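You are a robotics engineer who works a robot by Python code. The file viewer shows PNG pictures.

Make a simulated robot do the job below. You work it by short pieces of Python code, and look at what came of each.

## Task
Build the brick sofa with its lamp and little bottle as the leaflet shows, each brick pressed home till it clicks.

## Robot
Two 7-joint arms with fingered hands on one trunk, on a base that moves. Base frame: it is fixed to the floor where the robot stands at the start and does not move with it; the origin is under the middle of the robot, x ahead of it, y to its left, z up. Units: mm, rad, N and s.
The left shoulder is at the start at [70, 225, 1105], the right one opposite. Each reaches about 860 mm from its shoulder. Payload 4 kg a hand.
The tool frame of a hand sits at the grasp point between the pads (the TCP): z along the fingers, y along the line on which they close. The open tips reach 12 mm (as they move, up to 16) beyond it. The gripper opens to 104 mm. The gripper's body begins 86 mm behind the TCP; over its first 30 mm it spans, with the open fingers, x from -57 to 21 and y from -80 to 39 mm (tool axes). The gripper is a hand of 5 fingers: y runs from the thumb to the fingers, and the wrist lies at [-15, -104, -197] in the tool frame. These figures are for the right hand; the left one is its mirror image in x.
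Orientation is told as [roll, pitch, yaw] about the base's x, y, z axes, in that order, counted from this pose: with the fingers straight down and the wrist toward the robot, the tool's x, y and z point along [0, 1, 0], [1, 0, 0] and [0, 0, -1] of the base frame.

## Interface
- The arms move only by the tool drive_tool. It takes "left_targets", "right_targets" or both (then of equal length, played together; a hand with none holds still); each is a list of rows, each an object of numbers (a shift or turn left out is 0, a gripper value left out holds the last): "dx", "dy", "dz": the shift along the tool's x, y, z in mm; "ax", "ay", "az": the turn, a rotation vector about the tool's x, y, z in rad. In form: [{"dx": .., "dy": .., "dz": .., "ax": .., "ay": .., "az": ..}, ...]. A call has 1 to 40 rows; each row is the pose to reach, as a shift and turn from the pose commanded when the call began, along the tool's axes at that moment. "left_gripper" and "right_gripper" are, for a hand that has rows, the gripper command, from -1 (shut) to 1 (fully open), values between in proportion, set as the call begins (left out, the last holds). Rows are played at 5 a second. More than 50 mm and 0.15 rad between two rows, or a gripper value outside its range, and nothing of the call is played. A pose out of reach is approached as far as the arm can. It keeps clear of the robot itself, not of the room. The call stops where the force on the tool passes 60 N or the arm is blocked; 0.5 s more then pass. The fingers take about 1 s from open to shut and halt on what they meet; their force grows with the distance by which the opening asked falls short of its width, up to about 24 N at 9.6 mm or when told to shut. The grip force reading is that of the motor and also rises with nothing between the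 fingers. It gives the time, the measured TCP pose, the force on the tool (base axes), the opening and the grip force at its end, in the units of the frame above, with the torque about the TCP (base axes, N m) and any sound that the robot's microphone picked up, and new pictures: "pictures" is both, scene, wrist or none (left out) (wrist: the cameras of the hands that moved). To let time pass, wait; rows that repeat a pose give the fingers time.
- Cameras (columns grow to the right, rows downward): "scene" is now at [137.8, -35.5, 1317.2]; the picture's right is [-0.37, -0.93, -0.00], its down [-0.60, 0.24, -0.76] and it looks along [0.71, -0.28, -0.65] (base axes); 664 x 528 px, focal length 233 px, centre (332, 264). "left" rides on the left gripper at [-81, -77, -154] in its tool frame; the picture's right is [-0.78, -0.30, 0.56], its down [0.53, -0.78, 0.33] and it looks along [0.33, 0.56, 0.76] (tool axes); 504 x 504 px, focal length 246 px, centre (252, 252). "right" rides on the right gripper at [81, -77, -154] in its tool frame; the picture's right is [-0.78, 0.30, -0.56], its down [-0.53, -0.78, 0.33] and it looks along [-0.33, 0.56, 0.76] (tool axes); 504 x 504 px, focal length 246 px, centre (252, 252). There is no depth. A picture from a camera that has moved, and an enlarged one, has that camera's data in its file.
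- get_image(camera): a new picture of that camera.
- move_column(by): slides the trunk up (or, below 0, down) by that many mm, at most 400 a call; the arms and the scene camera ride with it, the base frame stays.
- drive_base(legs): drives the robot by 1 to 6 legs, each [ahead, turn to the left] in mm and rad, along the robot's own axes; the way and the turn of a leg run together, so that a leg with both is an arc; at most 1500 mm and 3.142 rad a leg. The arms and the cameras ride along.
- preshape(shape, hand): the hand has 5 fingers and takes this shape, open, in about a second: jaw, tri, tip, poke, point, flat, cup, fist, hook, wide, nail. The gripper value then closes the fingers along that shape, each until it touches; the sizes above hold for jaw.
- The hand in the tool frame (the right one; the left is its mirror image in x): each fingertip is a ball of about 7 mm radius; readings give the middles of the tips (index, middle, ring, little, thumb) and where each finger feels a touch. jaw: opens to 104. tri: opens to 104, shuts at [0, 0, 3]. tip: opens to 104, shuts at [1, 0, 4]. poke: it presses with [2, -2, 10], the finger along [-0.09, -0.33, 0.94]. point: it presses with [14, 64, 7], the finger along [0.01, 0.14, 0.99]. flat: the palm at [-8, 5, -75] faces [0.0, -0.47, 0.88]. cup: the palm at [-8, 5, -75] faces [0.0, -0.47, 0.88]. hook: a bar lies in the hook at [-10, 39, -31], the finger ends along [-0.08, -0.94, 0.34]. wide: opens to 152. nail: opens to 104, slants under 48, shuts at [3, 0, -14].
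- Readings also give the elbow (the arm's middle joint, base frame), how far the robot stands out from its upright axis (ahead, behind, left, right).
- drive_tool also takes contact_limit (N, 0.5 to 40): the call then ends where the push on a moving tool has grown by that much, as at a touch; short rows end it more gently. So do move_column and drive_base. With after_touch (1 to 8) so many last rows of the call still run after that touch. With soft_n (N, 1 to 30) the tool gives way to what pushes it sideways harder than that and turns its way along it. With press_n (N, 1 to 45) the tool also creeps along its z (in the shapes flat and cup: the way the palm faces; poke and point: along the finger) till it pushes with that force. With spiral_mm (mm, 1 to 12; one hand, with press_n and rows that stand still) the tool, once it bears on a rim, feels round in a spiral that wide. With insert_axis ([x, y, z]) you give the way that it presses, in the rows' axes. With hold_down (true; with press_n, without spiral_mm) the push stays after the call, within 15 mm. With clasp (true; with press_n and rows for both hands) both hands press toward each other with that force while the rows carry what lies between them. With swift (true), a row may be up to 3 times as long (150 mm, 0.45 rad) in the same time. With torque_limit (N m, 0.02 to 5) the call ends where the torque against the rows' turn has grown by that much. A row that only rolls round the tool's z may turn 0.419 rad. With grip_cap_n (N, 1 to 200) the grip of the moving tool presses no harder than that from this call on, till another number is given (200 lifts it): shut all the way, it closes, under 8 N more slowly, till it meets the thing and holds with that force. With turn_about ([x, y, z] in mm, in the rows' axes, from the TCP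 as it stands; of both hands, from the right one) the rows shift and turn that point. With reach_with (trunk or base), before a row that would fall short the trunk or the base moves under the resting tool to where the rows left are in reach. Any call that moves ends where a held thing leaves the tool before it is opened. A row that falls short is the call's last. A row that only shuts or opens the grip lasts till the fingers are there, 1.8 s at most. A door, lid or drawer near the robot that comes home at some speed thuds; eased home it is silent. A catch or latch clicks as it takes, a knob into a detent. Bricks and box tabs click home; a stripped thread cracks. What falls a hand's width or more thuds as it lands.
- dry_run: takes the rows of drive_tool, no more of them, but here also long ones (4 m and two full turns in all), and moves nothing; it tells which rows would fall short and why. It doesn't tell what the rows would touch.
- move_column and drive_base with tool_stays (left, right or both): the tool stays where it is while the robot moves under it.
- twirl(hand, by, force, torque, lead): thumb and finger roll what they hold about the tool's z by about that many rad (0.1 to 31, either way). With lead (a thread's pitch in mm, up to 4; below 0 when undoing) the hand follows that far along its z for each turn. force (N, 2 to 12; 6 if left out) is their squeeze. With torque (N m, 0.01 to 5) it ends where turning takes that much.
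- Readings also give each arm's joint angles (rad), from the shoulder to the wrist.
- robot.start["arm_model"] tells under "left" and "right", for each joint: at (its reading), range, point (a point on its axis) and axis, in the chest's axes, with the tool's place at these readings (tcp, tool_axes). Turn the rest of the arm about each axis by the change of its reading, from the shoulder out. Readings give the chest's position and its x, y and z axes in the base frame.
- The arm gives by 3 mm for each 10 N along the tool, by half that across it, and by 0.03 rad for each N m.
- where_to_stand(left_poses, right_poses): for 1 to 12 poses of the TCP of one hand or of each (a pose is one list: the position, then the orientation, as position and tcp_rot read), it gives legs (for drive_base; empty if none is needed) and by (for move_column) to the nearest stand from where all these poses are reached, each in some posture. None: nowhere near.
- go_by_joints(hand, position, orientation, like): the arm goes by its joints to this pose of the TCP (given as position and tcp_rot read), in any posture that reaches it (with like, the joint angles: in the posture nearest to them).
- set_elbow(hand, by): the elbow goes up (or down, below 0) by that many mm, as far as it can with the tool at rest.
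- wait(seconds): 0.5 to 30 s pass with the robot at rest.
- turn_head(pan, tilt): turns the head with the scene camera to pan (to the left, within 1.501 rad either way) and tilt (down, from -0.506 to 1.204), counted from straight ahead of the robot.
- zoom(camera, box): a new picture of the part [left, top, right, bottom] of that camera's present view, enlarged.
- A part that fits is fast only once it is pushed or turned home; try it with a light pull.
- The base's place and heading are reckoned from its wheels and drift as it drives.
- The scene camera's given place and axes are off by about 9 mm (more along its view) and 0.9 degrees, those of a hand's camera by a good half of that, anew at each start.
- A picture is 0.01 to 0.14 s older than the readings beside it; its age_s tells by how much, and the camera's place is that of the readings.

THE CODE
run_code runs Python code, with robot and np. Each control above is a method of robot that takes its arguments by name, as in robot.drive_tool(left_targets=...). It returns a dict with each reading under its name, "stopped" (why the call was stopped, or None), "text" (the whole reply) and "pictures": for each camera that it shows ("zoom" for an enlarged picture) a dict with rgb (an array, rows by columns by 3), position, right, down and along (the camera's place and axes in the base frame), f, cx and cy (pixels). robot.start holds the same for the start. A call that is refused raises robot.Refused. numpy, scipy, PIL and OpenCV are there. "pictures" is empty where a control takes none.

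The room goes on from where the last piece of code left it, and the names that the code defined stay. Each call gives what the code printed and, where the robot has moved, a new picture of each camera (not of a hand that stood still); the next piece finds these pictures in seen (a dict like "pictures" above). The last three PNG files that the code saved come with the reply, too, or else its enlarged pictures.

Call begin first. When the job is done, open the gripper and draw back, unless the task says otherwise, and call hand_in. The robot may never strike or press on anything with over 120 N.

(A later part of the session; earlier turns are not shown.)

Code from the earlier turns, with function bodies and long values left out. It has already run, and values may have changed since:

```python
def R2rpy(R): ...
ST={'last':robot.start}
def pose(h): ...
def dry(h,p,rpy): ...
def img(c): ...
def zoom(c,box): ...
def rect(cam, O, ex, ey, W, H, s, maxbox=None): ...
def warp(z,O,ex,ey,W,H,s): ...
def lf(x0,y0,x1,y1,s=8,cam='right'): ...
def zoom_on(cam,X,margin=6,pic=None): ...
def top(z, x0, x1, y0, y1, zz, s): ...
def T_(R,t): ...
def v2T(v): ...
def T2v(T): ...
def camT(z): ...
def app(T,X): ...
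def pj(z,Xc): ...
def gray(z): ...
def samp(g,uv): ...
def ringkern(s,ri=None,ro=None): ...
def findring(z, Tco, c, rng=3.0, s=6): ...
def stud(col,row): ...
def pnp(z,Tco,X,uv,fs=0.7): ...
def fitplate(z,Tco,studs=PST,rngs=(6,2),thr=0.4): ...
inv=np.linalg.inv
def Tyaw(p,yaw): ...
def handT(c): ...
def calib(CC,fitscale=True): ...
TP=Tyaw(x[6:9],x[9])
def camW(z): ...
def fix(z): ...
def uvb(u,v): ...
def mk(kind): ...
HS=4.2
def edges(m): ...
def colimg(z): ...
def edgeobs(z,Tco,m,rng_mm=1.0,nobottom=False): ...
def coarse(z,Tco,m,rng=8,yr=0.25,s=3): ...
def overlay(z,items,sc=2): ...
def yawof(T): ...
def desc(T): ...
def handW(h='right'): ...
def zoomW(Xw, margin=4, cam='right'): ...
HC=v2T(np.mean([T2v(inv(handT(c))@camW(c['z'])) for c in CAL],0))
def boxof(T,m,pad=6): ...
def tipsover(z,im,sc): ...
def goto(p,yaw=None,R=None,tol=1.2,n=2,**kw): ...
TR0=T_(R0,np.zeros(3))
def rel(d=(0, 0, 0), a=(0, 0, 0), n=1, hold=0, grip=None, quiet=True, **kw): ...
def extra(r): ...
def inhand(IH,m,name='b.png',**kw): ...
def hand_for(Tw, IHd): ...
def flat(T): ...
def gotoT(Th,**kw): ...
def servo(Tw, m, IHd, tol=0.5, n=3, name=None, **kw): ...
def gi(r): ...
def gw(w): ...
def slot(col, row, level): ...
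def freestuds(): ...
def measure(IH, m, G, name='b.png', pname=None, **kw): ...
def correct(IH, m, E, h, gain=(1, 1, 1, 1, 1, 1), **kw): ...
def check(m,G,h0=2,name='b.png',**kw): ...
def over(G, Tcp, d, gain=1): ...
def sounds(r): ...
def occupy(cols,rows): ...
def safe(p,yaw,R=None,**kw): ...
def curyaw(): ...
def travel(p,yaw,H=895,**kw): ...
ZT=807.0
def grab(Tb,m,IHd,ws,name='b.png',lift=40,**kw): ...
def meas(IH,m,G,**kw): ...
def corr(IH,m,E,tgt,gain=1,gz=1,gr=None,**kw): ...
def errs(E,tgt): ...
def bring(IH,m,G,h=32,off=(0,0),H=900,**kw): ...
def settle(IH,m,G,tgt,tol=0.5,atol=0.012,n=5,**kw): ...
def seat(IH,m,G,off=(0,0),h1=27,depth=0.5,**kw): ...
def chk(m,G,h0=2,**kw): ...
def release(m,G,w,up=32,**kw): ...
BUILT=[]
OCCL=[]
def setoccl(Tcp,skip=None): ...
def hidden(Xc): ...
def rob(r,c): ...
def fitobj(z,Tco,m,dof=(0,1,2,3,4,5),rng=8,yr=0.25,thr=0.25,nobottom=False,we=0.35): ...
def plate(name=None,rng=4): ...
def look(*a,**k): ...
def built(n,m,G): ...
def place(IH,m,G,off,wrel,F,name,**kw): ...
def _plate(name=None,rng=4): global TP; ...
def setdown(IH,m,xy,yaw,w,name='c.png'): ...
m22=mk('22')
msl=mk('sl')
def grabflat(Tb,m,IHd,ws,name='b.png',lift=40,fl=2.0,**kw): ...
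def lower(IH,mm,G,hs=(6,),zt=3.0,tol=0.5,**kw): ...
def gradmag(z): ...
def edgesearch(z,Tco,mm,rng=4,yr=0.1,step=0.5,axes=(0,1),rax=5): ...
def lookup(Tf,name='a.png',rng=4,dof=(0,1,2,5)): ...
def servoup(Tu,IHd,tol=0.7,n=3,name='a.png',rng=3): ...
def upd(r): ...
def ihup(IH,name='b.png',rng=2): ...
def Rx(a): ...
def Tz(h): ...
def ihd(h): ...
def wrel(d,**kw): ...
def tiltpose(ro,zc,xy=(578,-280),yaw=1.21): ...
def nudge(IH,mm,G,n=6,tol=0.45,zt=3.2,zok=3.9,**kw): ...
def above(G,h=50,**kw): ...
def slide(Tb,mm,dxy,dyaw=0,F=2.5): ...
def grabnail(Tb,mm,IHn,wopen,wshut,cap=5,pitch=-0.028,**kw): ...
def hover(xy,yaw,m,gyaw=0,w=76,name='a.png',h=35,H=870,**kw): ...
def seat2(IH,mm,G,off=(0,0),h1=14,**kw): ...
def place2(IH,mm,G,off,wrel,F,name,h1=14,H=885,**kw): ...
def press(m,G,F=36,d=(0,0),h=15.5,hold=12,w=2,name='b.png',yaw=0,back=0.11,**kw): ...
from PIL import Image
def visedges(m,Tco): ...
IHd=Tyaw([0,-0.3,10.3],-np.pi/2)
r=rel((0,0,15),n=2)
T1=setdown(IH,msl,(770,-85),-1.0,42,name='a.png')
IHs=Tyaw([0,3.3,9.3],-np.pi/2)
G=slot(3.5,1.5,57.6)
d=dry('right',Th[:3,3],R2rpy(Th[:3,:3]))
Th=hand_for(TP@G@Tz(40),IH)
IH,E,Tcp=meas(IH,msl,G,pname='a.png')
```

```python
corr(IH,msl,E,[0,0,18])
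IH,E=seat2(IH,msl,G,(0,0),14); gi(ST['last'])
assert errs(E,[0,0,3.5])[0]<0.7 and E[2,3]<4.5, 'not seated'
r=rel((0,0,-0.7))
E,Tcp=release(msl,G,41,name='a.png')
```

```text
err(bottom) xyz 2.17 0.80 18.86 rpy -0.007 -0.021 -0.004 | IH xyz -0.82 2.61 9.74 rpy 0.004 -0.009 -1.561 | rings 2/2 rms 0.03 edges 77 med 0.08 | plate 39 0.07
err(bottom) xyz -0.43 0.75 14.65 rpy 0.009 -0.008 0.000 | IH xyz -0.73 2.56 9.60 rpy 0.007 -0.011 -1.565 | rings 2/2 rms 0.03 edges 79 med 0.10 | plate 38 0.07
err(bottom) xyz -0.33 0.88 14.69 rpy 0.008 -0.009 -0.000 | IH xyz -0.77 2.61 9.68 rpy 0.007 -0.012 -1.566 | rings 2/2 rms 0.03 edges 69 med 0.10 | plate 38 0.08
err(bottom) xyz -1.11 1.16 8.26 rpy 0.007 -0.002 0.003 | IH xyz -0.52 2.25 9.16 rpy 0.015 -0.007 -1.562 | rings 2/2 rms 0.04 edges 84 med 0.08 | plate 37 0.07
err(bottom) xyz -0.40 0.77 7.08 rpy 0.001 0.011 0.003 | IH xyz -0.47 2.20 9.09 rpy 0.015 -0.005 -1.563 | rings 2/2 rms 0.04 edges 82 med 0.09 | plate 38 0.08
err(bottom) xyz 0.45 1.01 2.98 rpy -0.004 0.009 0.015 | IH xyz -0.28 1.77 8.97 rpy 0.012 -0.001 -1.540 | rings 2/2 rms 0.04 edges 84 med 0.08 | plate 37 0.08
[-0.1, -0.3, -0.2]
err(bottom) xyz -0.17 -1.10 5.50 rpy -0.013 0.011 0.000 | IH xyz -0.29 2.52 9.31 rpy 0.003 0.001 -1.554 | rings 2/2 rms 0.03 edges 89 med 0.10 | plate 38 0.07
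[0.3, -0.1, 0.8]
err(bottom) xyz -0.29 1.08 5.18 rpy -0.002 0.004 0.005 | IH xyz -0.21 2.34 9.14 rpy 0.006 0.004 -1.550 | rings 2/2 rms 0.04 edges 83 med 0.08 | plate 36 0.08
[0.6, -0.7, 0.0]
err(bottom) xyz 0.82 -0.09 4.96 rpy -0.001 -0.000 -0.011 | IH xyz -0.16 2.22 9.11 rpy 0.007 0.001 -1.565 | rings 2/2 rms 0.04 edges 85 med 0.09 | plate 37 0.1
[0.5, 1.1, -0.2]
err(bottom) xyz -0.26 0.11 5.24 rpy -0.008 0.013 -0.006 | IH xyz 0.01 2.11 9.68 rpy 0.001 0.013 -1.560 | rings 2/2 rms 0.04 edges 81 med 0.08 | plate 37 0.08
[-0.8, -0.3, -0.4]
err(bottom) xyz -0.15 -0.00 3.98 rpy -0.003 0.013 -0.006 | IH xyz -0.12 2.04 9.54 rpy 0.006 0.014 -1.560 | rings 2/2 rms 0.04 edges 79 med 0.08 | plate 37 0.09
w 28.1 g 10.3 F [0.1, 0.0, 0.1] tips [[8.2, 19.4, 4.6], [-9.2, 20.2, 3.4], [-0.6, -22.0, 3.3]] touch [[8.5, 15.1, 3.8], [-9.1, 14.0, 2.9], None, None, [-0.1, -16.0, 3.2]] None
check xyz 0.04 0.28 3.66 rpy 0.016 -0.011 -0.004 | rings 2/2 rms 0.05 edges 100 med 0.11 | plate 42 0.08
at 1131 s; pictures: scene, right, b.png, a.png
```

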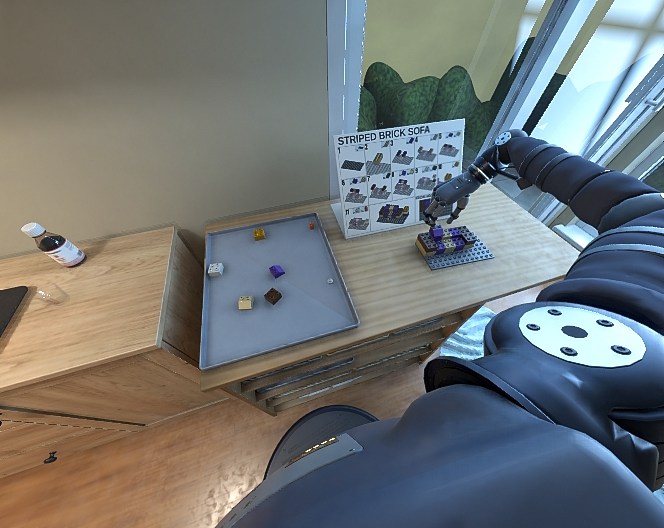

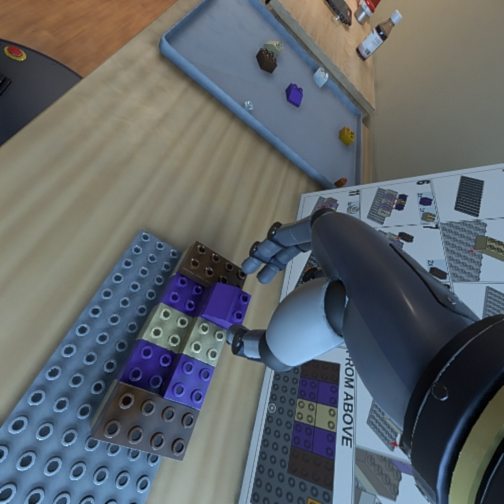

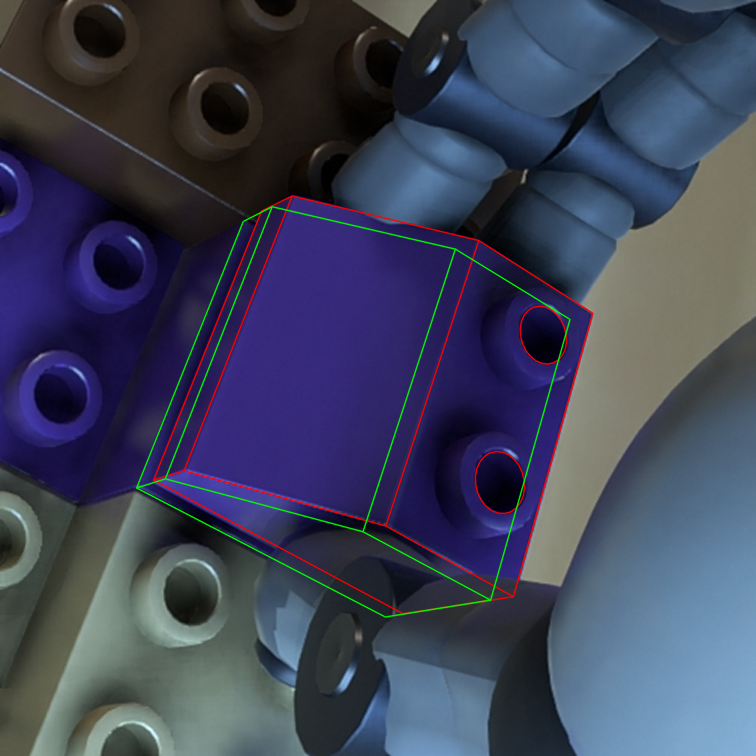

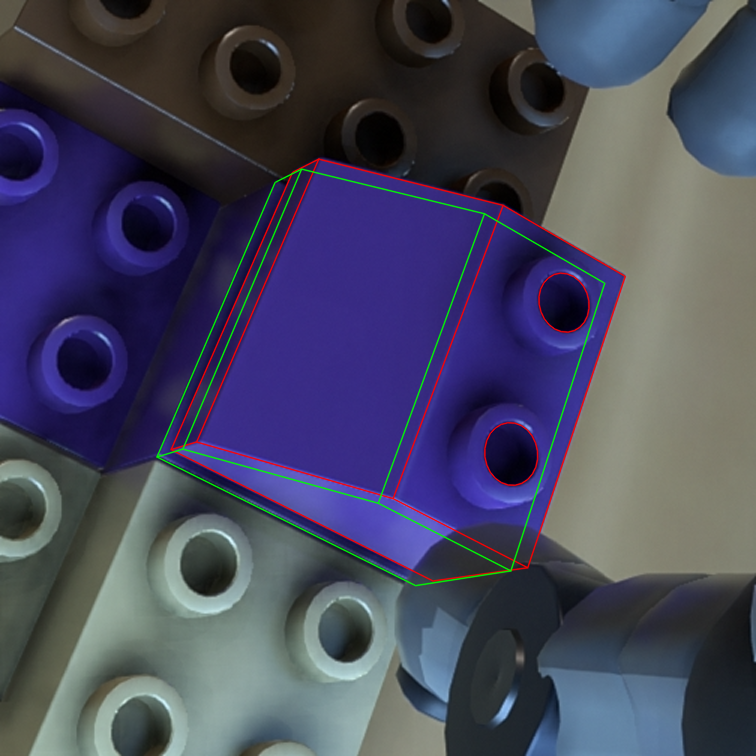

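```python
r=rel((0,0,10),grip=gw(2),hold=3)
above(G@Tyaw([6,0,0],0),36)
ok=press(msl,G,F=24,d=(7,0))
if ok: built('psl',msl,G)
```

```text
w 0.0 g 23.8 F [1.8, 1.4, 23.2] tips [[7.1, -0.1, 2.5], [-9.2, -0.6, 2.1], [-0.5, -1.3, 0.6]] touch [[3.6, 1.0, 5.9], None, None, None, None] None
SOUND ['heard: click']
check xyz 0.26 0.01 -0.42 rpy 0.010 0.006 0.005 | rings 2/2 rms 0.06 edges 104 med 0.05 | plate 41 0.07
CLICK xyz 623.88 -539.72 789.96 rpy 0.000 0.000 -0.108
at 1145 s; pictures: scene, right, b.png
```

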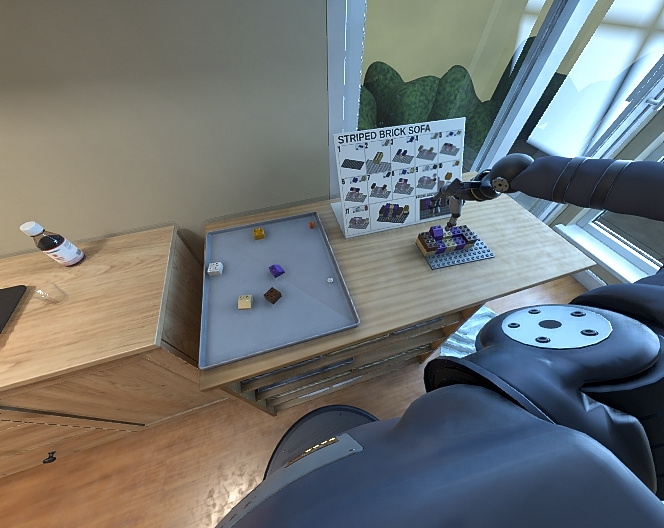

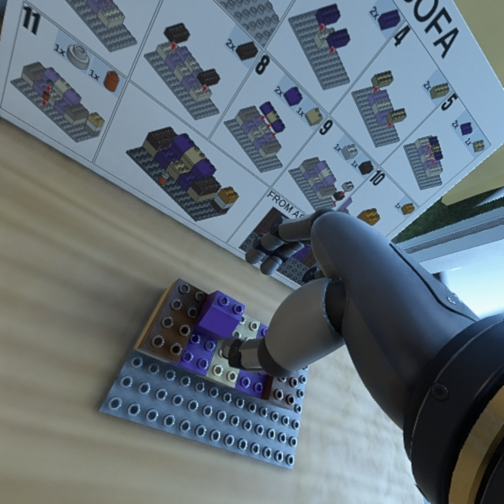

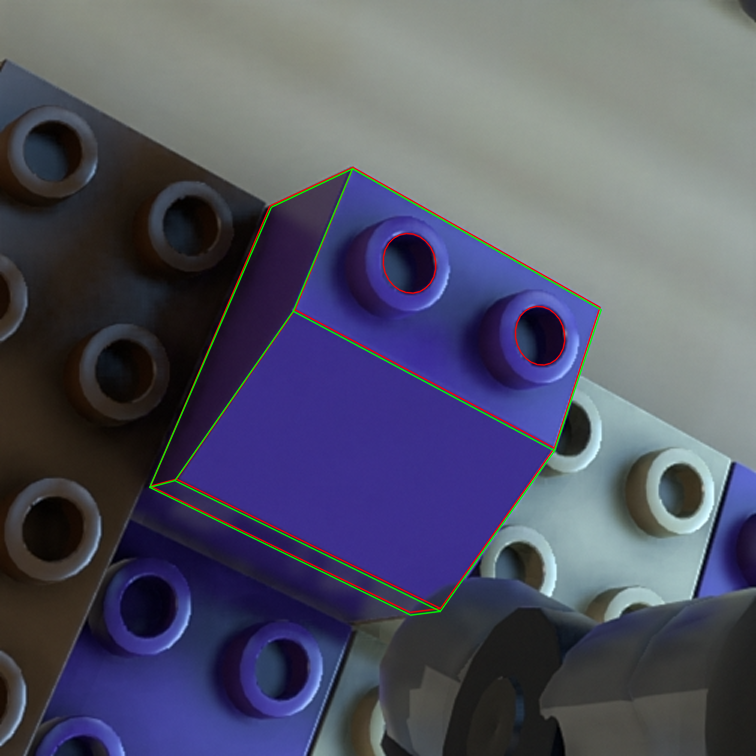

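```python
T2=hover((719.8,-2.7),1.90,msl,gyaw=-np.pi/2,w=42,H=895)
IH=grab(T2,msl,Tyaw([0,-3.3,9.3],np.pi/2),(31,24),lift=25)
T2=setdown(IH,msl,(735,-55),0.3,42,name='c.png')
print(ST['last']['right_joint angles'])
```

```text
look xyz 719.19 -2.70 807.20 rpy -0.007 0.005 1.907 rings 2/2 rms 0.04 edges 98 med 0.06
look xyz 718.93 -1.92 807.31 rpy -0.009 0.006 1.907 rings 2/2 rms 0.04 edges 97 med 0.06
  off [ 0.91  2.71 -1.  ] 0.003
look xyz 718.53 -2.41 807.92 rpy -0.008 0.007 1.906 rings 2/2 rms 0.04 edges 92 med 0.07
  off [-0.24 -0.58  0.04] 0.001
look xyz 718.89 -1.29 807.50 rpy -0.010 0.007 1.899 rings 2/2 rms 0.07 edges 105 med 0.08
  off [ 0.06 -1.23  0.1 ] -0.004
look xyz 718.04 -1.50 807.09 rpy -0.009 0.009 1.899 rings 2/2 rms 0.07 edges 109 med 0.08
  off [0.01 0.26 0.4 ] -0.004
w 27.6 g 8.4 F [1.2, 0.2, -0.3] tips [[7.8, 20.2, 4.0], [-8.6, 21.3, 3.6], [-0.3, -21.1, 2.8]] touch [[7.9, 15.7, 4.4], [-9.2, 16.8, 4.3], None, None, [-0.6, -15.9, 2.8]] None
w 28.2 g 9.0 F [0.0, -0.2, -0.1] tips [[9.5, 21.4, 4.3], [-8.2, 21.5, 3.8], [-0.3, -21.1, 2.8]] touch [[9.9, 15.5, 3.9], [-9.2, 16.1, 3.8], None, None, [0.3, -16.7, 2.5]] None
inhand xyz 0.58 -3.66 9.14 rpy -0.003 -0.011 1.602 rings 2/2 rms 0.05 edges 98 med 0.07
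inhand xyz 0.06 -2.36 10.28 rpy 0.008 0.025 1.590 rings 2/2 rms 0.08 edges 99 med 0.03
w 27.9 g 10.0 F [-0.3, -0.3, 1.5] tips [[8.8, 20.5, 4.4], [-8.1, 21.1, 4.1], [0.9, -21.8, 2.4]] touch [[8.9, 16.3, 3.7], [-8.4, 16.0, 2.8], None, None, [1.1, -16.0, 2.9]] None
look xyz 736.44 -58.46 807.39 rpy 0.003 0.008 0.282 rings 2/2 rms 0.03 edges 102 med 0.07
[1.506, 0.33, -1.785, 1.466, 1.182, -1.881, 2.595]
at 1172 s; pictures: scene, right, a.png, b.png, c.png
```

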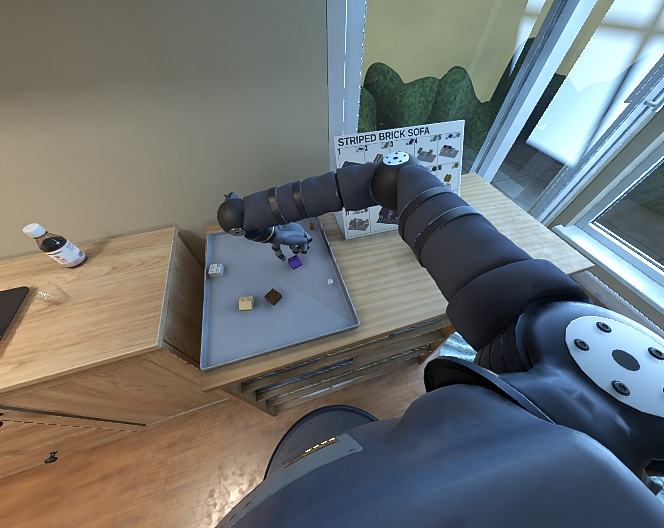

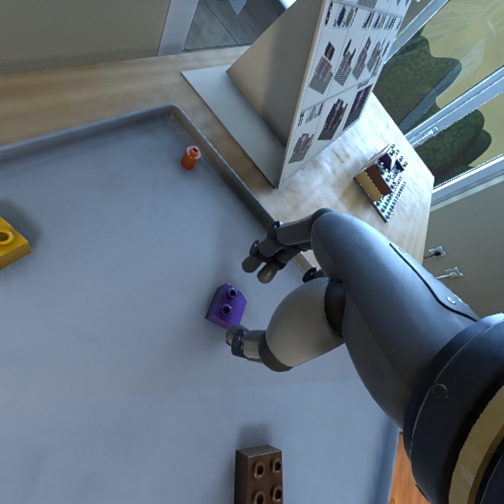

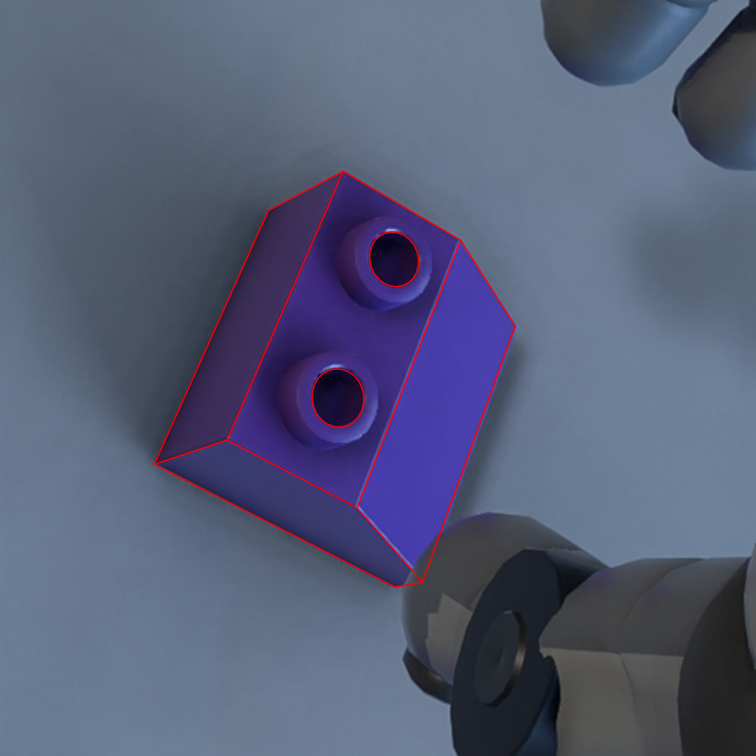

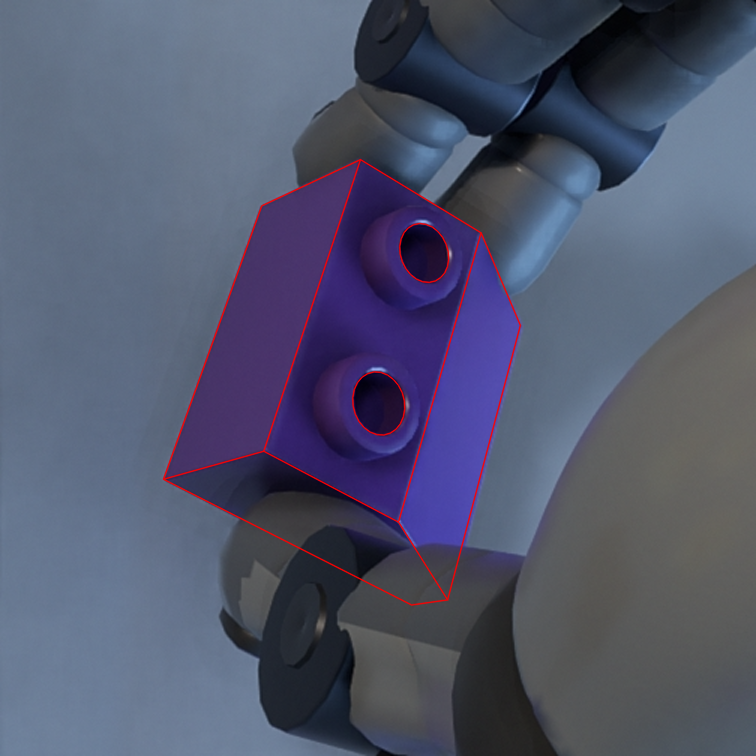

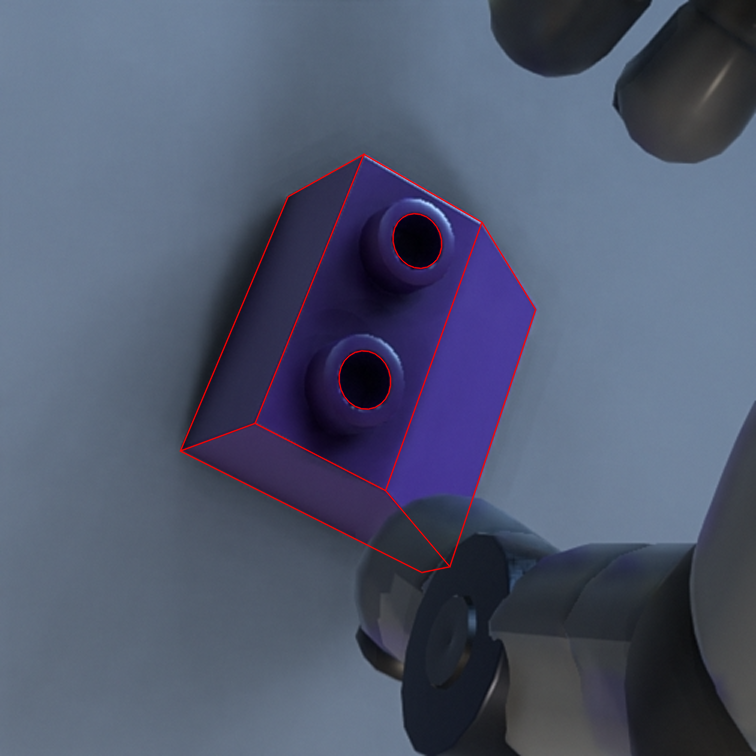

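```python
p=T2[:3,3]+[0,0,45]
safe(p,-0.3); safe(p,0.8); safe(p,1.85)
print(ST['last']['right_joint angles'],ST['last']['right_elbow'])
T2=flat(look(T2,msl,name='a.png')[0])
IH=grab(T2,msl,IHs,(31,24))
```

```text
[1.52, 0.702, -1.733, 1.356, 2.197, -1.098, -1.241] [558.3, -360.8, 1111.3]
look xyz 736.03 -57.55 806.76 rpy -0.001 -0.000 0.274 rings 2/2 rms 0.11 edges 105 med 0.10
look xyz 735.16 -58.79 806.49 rpy 0.000 0.005 0.281 rings 2/2 rms 0.11 edges 117 med 0.07
  off [ 2.69 -0.42  0.27] 0.005
look xyz 735.30 -57.17 807.82 rpy 0.009 0.005 0.284 rings 2/2 rms 0.08 edges 109 med 0.10
  off [ 0.24 -0.02  0.37] 0.007
look xyz 735.88 -59.62 806.64 rpy 0.006 0.001 0.284 rings 2/2 rms 0.08 edges 109 med 0.07
  off [-1.56  1.07 -0.42] 0.007
look xyz 735.49 -58.30 807.11 rpy 0.002 0.002 0.283 rings 2/2 rms 0.11 edges 116 med 0.07
  off [ 0.2  -0.02  0.63] -0.003
w 26.7 g 7.2 F [0.1, -0.2, 1.1] tips [[8.7, 19.6, 4.1], [-8.3, 19.6, 3.7], [0.6, -21.5, 2.8]] touch [[9.2, 14.1, 4.0], [-8.3, 14.3, 4.3], None, None, [-0.2, -17.0, 3.6]] None
w 26.8 g 7.7 F [-0.8, -1.2, -0.6] tips [[8.7, 19.6, 4.1], [-8.3, 19.6, 3.7], [0.6, -21.5, 2.8]] touch [[9.4, 15.0, 4.0], [-8.0, 15.0, 4.5], None, None, [-0.2, -17.4, 2.4]] None
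inhand xyz -0.16 2.82 9.79 rpy 0.002 0.037 -1.563 rings 1/2 rms 0.17 edges 101 med 0.05
at 1189 s; pictures: scene, right, a.png, b.png
```

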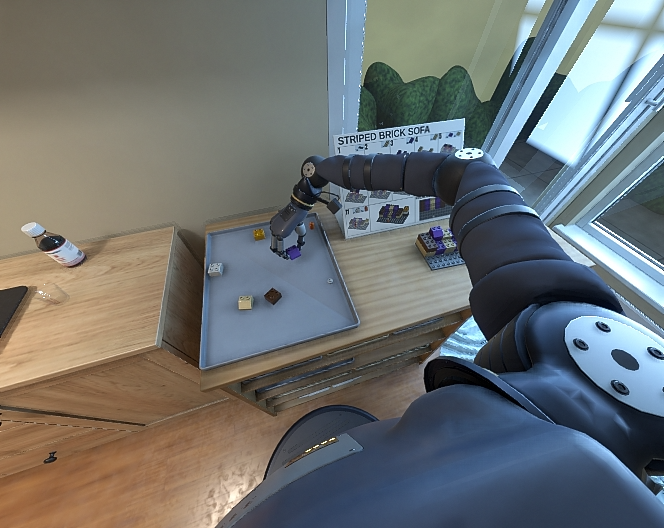

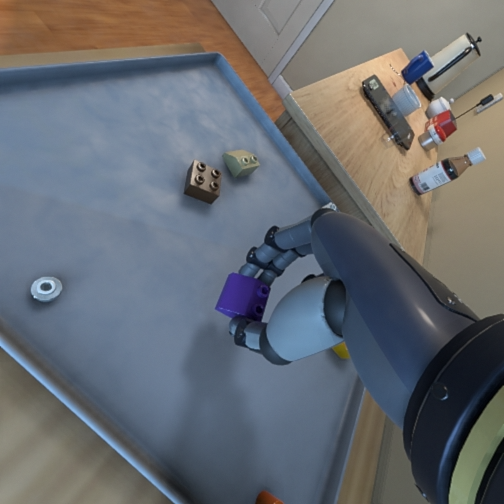

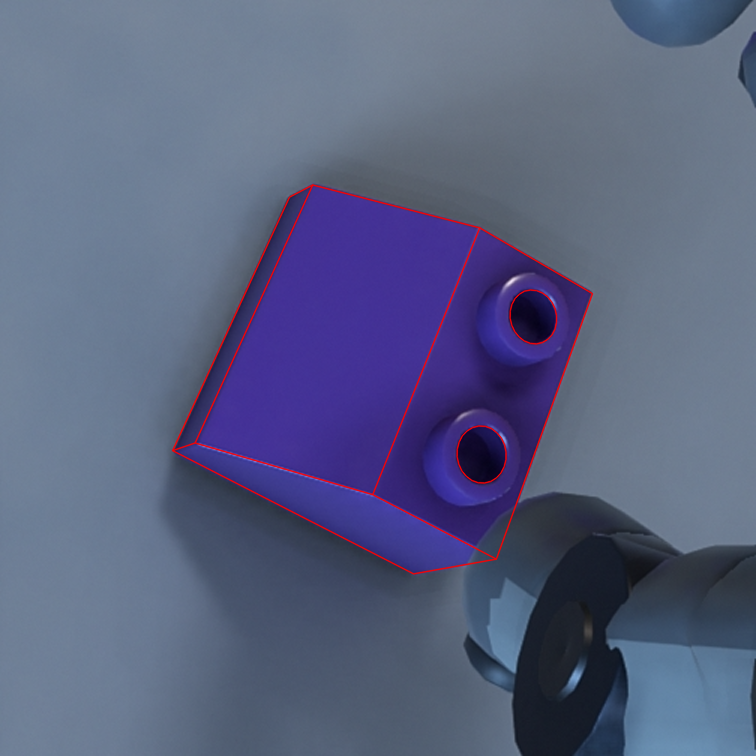

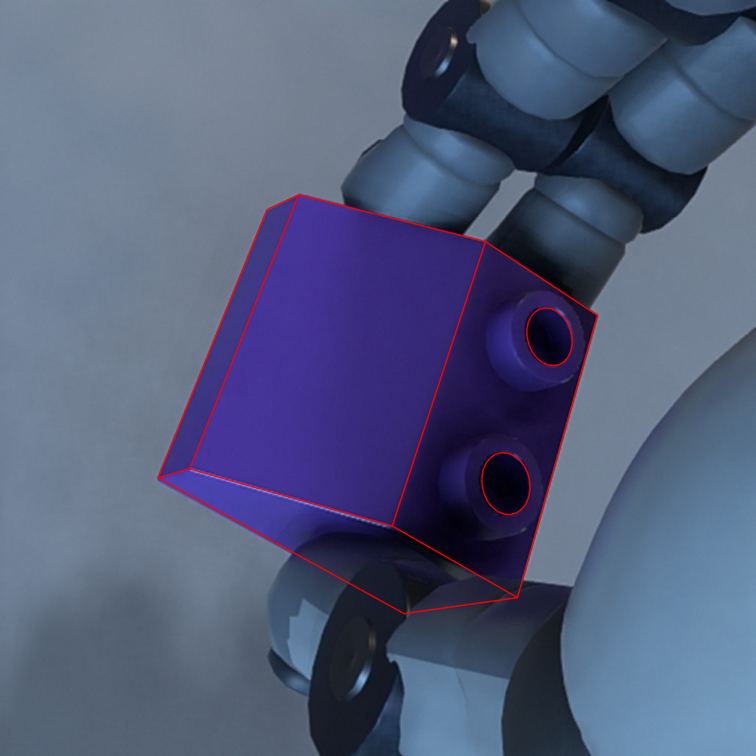

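```python
G=slot(7.5,1.5,57.6)
IH=bring(IH,msl,G,h=24,H=900)
IH,E=seat2(IH,msl,G,(0,0),14); gi(ST['last'])
assert errs(E,[0,0,3.5])[0]<0.7 and E[2,3]<4.5, 'not seated'
r=rel((0,0,-0.7))
E,Tcp=release(msl,G,40,name='a.png')
```

```text
err(bottom) xyz -0.27 -0.92 34.90 rpy -0.011 -0.001 -0.002 | IH xyz -0.28 3.25 9.90 rpy -0.008 0.001 -1.561 | rings 2/2 rms 0.03 edges 87 med 0.07 | plate 51 0.07
err(bottom) xyz -0.12 -0.38 24.01 rpy -0.004 -0.002 -0.002 | IH xyz -0.32 3.29 10.01 rpy -0.009 0.002 -1.561 | rings 2/2 rms 0.04 edges 82 med 0.06 | plate 50 0.07
err(bottom) xyz 0.12 1.75 16.26 rpy 0.010 0.008 -0.022 | IH xyz -0.05 3.28 9.82 rpy -0.004 0.014 -1.581 | rings 2/2 rms 0.03 edges 74 med 0.09 | plate 51 0.07
err(bottom) xyz -0.02 1.07 13.16 rpy 0.033 0.027 0.013 | IH xyz -0.46 1.90 8.47 rpy 0.030 0.039 -1.564 | rings 2/2 rms 0.05 edges 80 med 0.07 | plate 51 0.07
err(bottom) xyz -0.78 -0.44 15.61 rpy -0.022 -0.017 0.003 | IH xyz -0.68 2.93 10.00 rpy -0.002 0.017 -1.565 | rings 2/2 rms 0.03 edges 77 med 0.10 | plate 50 0.07
err(bottom) xyz 0.17 0.22 14.00 rpy -0.010 -0.017 -0.017 | IH xyz -0.16 3.08 9.90 rpy -0.003 0.002 -1.585 | rings 2/2 rms 0.03 edges 79 med 0.07 | plate 50 0.07
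err(bottom) xyz 0.20 0.20 14.16 rpy 0.004 -0.018 0.009 | IH xyz -0.46 3.05 9.97 rpy 0.011 0.001 -1.559 | rings 2/2 rms 0.03 edges 86 med 0.07 | plate 50 0.07
err(bottom) xyz -0.17 -1.11 8.51 rpy -0.020 0.021 -0.000 | IH xyz -0.29 2.97 9.88 rpy -0.008 0.024 -1.562 | rings 2/2 rms 0.03 edges 83 med 0.10 | plate 50 0.08
err(bottom) xyz -0.89 0.12 8.11 rpy 0.002 0.003 -0.009 | IH xyz -0.24 2.94 9.88 rpy -0.006 0.024 -1.571 | rings 2/2 rms 0.04 edges 83 med 0.08 | plate 51 0.06
err(bottom) xyz -0.76 0.26 8.16 rpy 0.003 0.003 -0.009 | IH xyz -0.22 2.90 9.81 rpy -0.005 0.025 -1.570 | rings 2/2 rms 0.04 edges 83 med 0.07 | plate 50 0.07
err(bottom) xyz -0.47 0.09 7.90 rpy 0.002 0.002 -0.000 | IH xyz -0.25 2.94 9.88 rpy -0.006 0.024 -1.571 | rings 2/2 rms 0.03 edges 86 med 0.07 | plate 49 0.08
err(bottom) xyz 0.07 0.66 3.19 rpy 0.005 0.011 0.005 | IH xyz -0.31 2.62 9.97 rpy -0.002 0.034 -1.566 | rings 2/2 rms 0.03 edges 85 med 0.08 | plate 50 0.08
w 26.6 g 6.3 F [0.4, -1.1, 1.2] tips [[8.9, 20.5, 3.8], [-7.9, 20.5, 4.1], [-0.2, -21.5, 2.8]] touch [[9.3, 15.2, 4.1], [-7.8, 14.9, 4.2], None, None, [0.1, -16.8, 3.1]] None
check xyz -0.02 0.24 3.43 rpy -0.005 0.011 -0.004 | rings 2/2 rms 0.05 edges 101 med 0.10 | plate 50 0.07
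at 1212 s; pictures: scene, right, b.png, a.png
```

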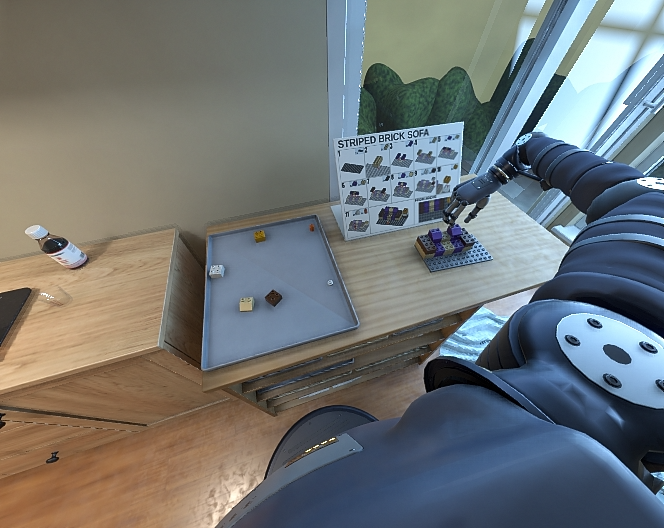

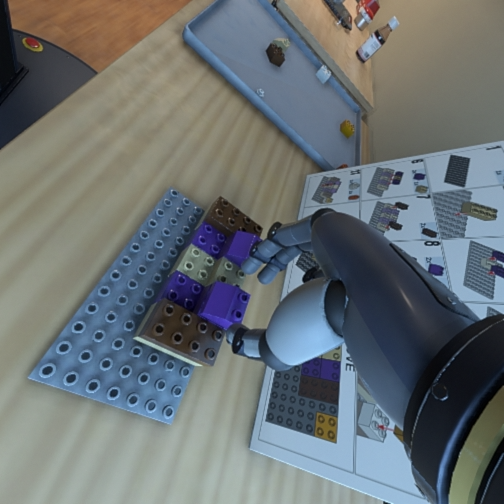

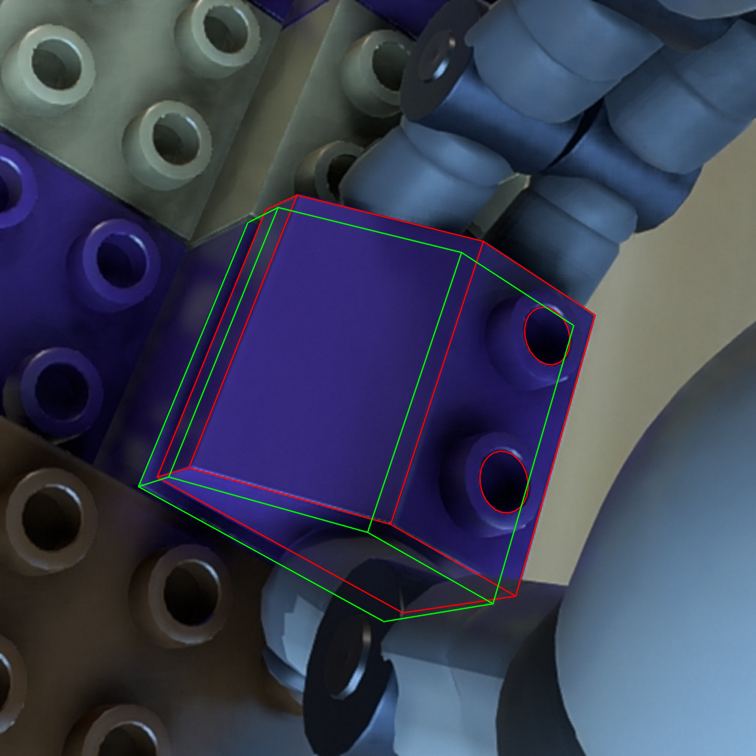

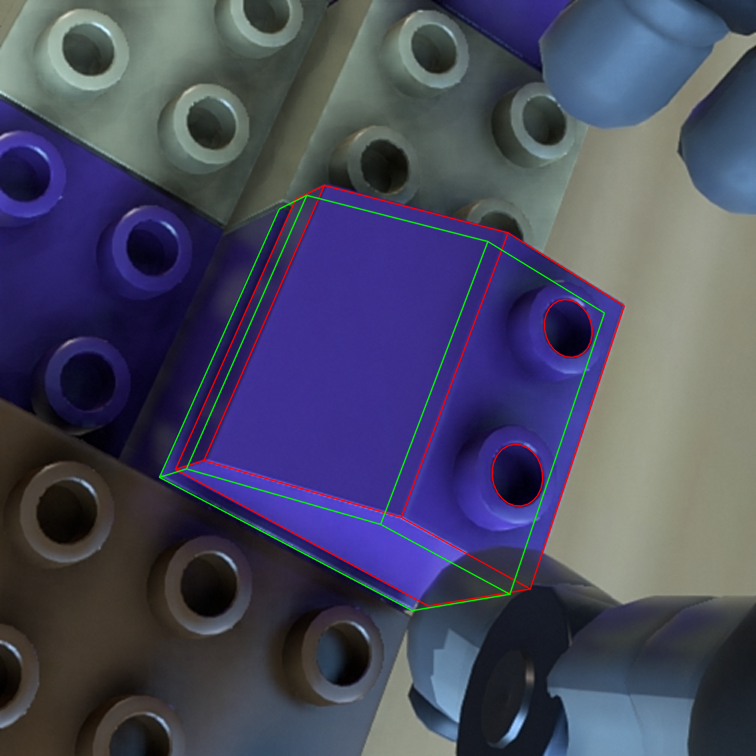

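```python
r=rel((0,0,10),grip=gw(2),hold=3)
above(G@Tyaw([6,0,0],0),36)
ok=press(msl,G,F=24,d=(7,0))
if ok: built('psl',msl,G)
print(ST['last']['right_joint angles'],ST['last']['right_elbow'])
```

```text
w 0.0 g 23.8 F [1.6, -3.3, 24.8] tips [[6.5, 0.1, 2.8], [-10.1, -4.2, 0.3], [0.5, 4.6, -0.2]] touch None None
SOUND ['heard: click']
check xyz 0.34 -0.14 -0.71 rpy 0.010 0.002 0.006 | rings 2/2 rms 0.06 edges 95 med 0.05 | plate 41 0.07
CLICK xyz 623.35 -538.97 789.88 rpy 0.000 0.000 -0.110
[1.22, 1.813, -1.471, 1.676, 1.506, -0.686, 0.197] [260.7, -540.4, 1152.7]
at 1226 s; pictures: scene, right, b.png
```

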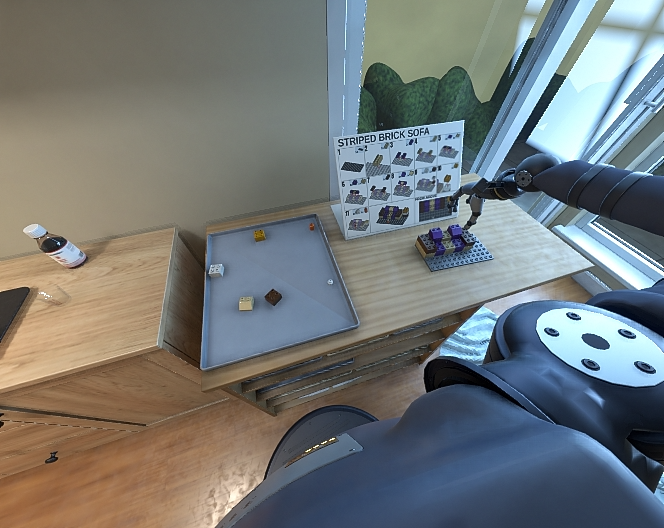

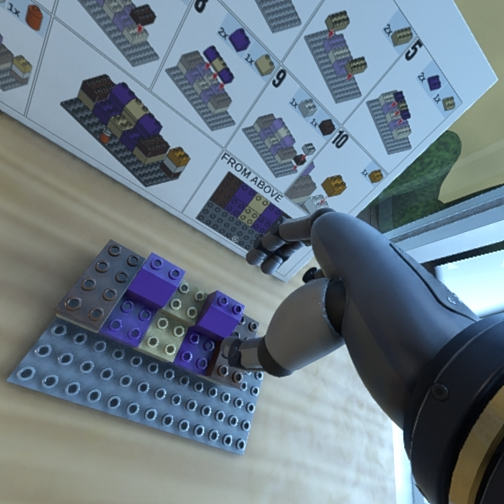

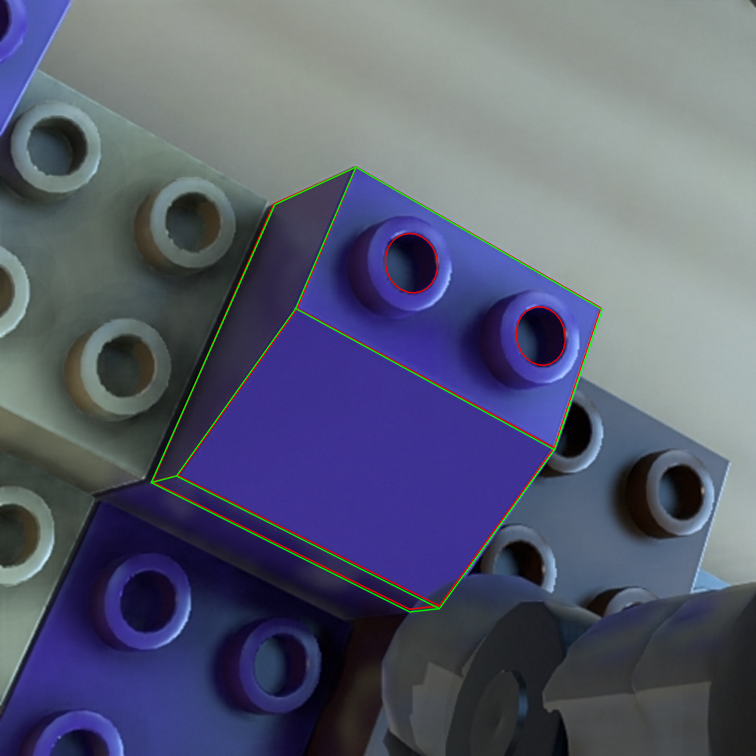

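```python
T3=hover((645,93),-0.25,msl,gyaw=np.pi/2,w=42,H=900,rng=14,yr=0.5)
Tped=flat(look(Tyaw([638.6,23.2,ZT],0.611),m22,name='b.png')[0])
```

```text
look xyz 642.67 93.92 806.52 rpy 0.007 -0.009 -0.281 rings 2/2 rms 0.05 edges 118 med 0.06
look xyz 639.47 23.04 805.98 rpy 0.003 -0.005 0.615 rings 4/4 rms 0.04 edges 107 med 0.06
at 1233 s; pictures: scene, right, a.png, b.png
```

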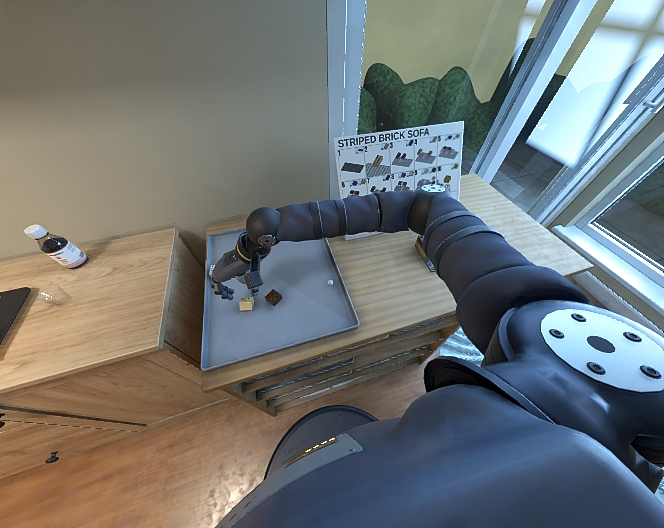

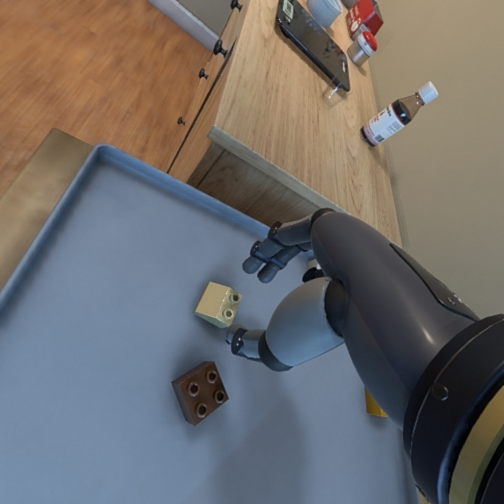

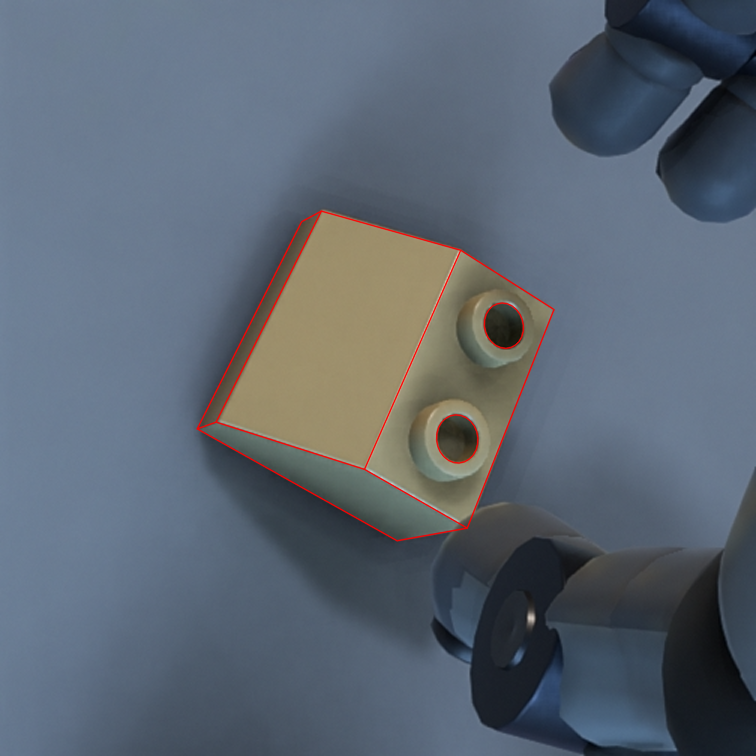

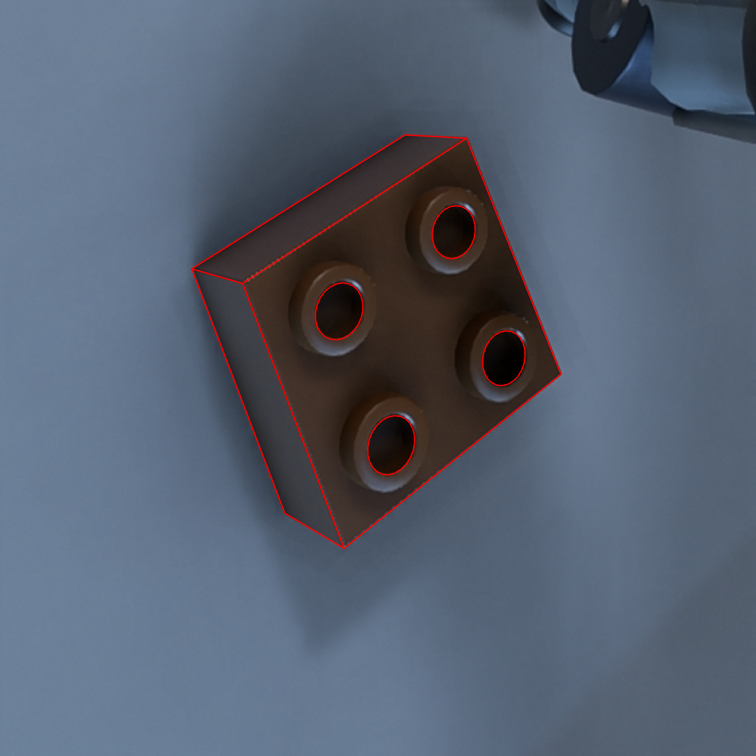

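```python
IH=grab(T3,msl,IHs,(31,24),lift=55)
Tped=Tped@Tyaw([0,0,0],-np.pi/2)
Th=hand_for(Tped@Tz(19.2+36),IH); safe(Th[:3,3],None,R=Th[:3,:3])
def pedmeas(IH,Tped,name='a.png',rng=3):
    upd(robot.wait(seconds=0.5)); setoccl(None)
    IH=inhand(IH,msl,None,rng=3); Tcs=inv(HC)@inv(TR0)@IH
    z=zoomW(np.vstack([boxof(Tped,m22,6),boxof(handW()@inv(TR0)@IH,msl,4)]))
    OCCL.append((inv(Tcs),np.array([-16.5,-16.5,-HS-19.7]),np.array([16.5,16.5,-HS])))
    Tco,info=fitobj(z,inv(camW(z))@Tped,m22,dof=(0,1,2,5),rng=rng,yr=0.05,we=1); OCCL.clear()
    B=Tz(-HS-19.2); E=inv(Tco@Tz(19.2)@B)@Tcs@B
    print('ped',desc(camW(z)@Tco),info,'| E',desc(E))
    Image.fromarray(overlay(z,[(Tco,m22,(0,255,0)),(Tcs,msl,(255,0,0))],1.5)).save(name)
    return IH,E,flat(camW(z)@Tco)
IH,E,Tped=pedmeas(IH,Tped)
```

```text
look xyz 642.49 94.10 806.19 rpy 0.004 -0.002 -0.281 rings 2/2 rms 0.07 edges 108 med 0.06
  off [-0.21  1.48  1.4 ] -0.004
look xyz 641.15 94.13 807.75 rpy 0.006 -0.005 -0.282 rings 2/2 rms 0.06 edges 112 med 0.05
  off [-0.45  0.02  0.21] 0.005
look xyz 640.92 93.70 808.00 rpy 0.002 -0.003 -0.283 rings 2/2 rms 0.07 edges 116 med 0.06
  off [-0.15 -1.73 -1.1 ] 0.004
look xyz 642.01 96.11 806.84 rpy 0.003 -0.003 -0.283 rings 2/2 rms 0.08 edges 119 med 0.05
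  off [-0.25  0.42  0.09] 0.002
w 28.3 g 9.7 F [-0.6, 0.5, 0.6] tips [[8.5, 21.0, 3.7], [-9.4, 21.0, 3.5], [0.1, -20.6, 2.8]] touch [[7.8, 16.1, 3.7], [-8.5, 15.2, 3.4], None, None, [-0.3, -16.1, 3.7]] None
w 28.3 g 10.8 F [-0.8, -0.2, -0.6] tips [[8.5, 21.0, 3.7], [-9.4, 21.0, 3.5], [0.1, -20.6, 2.8]] touch [[7.8, 16.3, 4.0], [-9.8, 16.4, 4.3], None, None, [1.0, -16.5, 2.9]] None
inhand xyz 0.70 2.95 8.91 rpy 0.003 0.011 -1.588 rings 2/2 rms 0.04 edges 99 med 0.05
inhand xyz 0.54 3.20 8.64 rpy 0.009 -0.009 -1.564 rings 2/2 rms 0.03 edges 94 med 0.05
ped xyz 637.74 23.11 806.61 rpy 0.000 0.000 -0.954 rings 3/4 rms 0.17 edges 96 med 0.06 | E xyz 1.36 -0.55 34.56 rpy 0.008 -0.020 0.019
at 1245 s; pictures: scene, right, b.png, a.png
```

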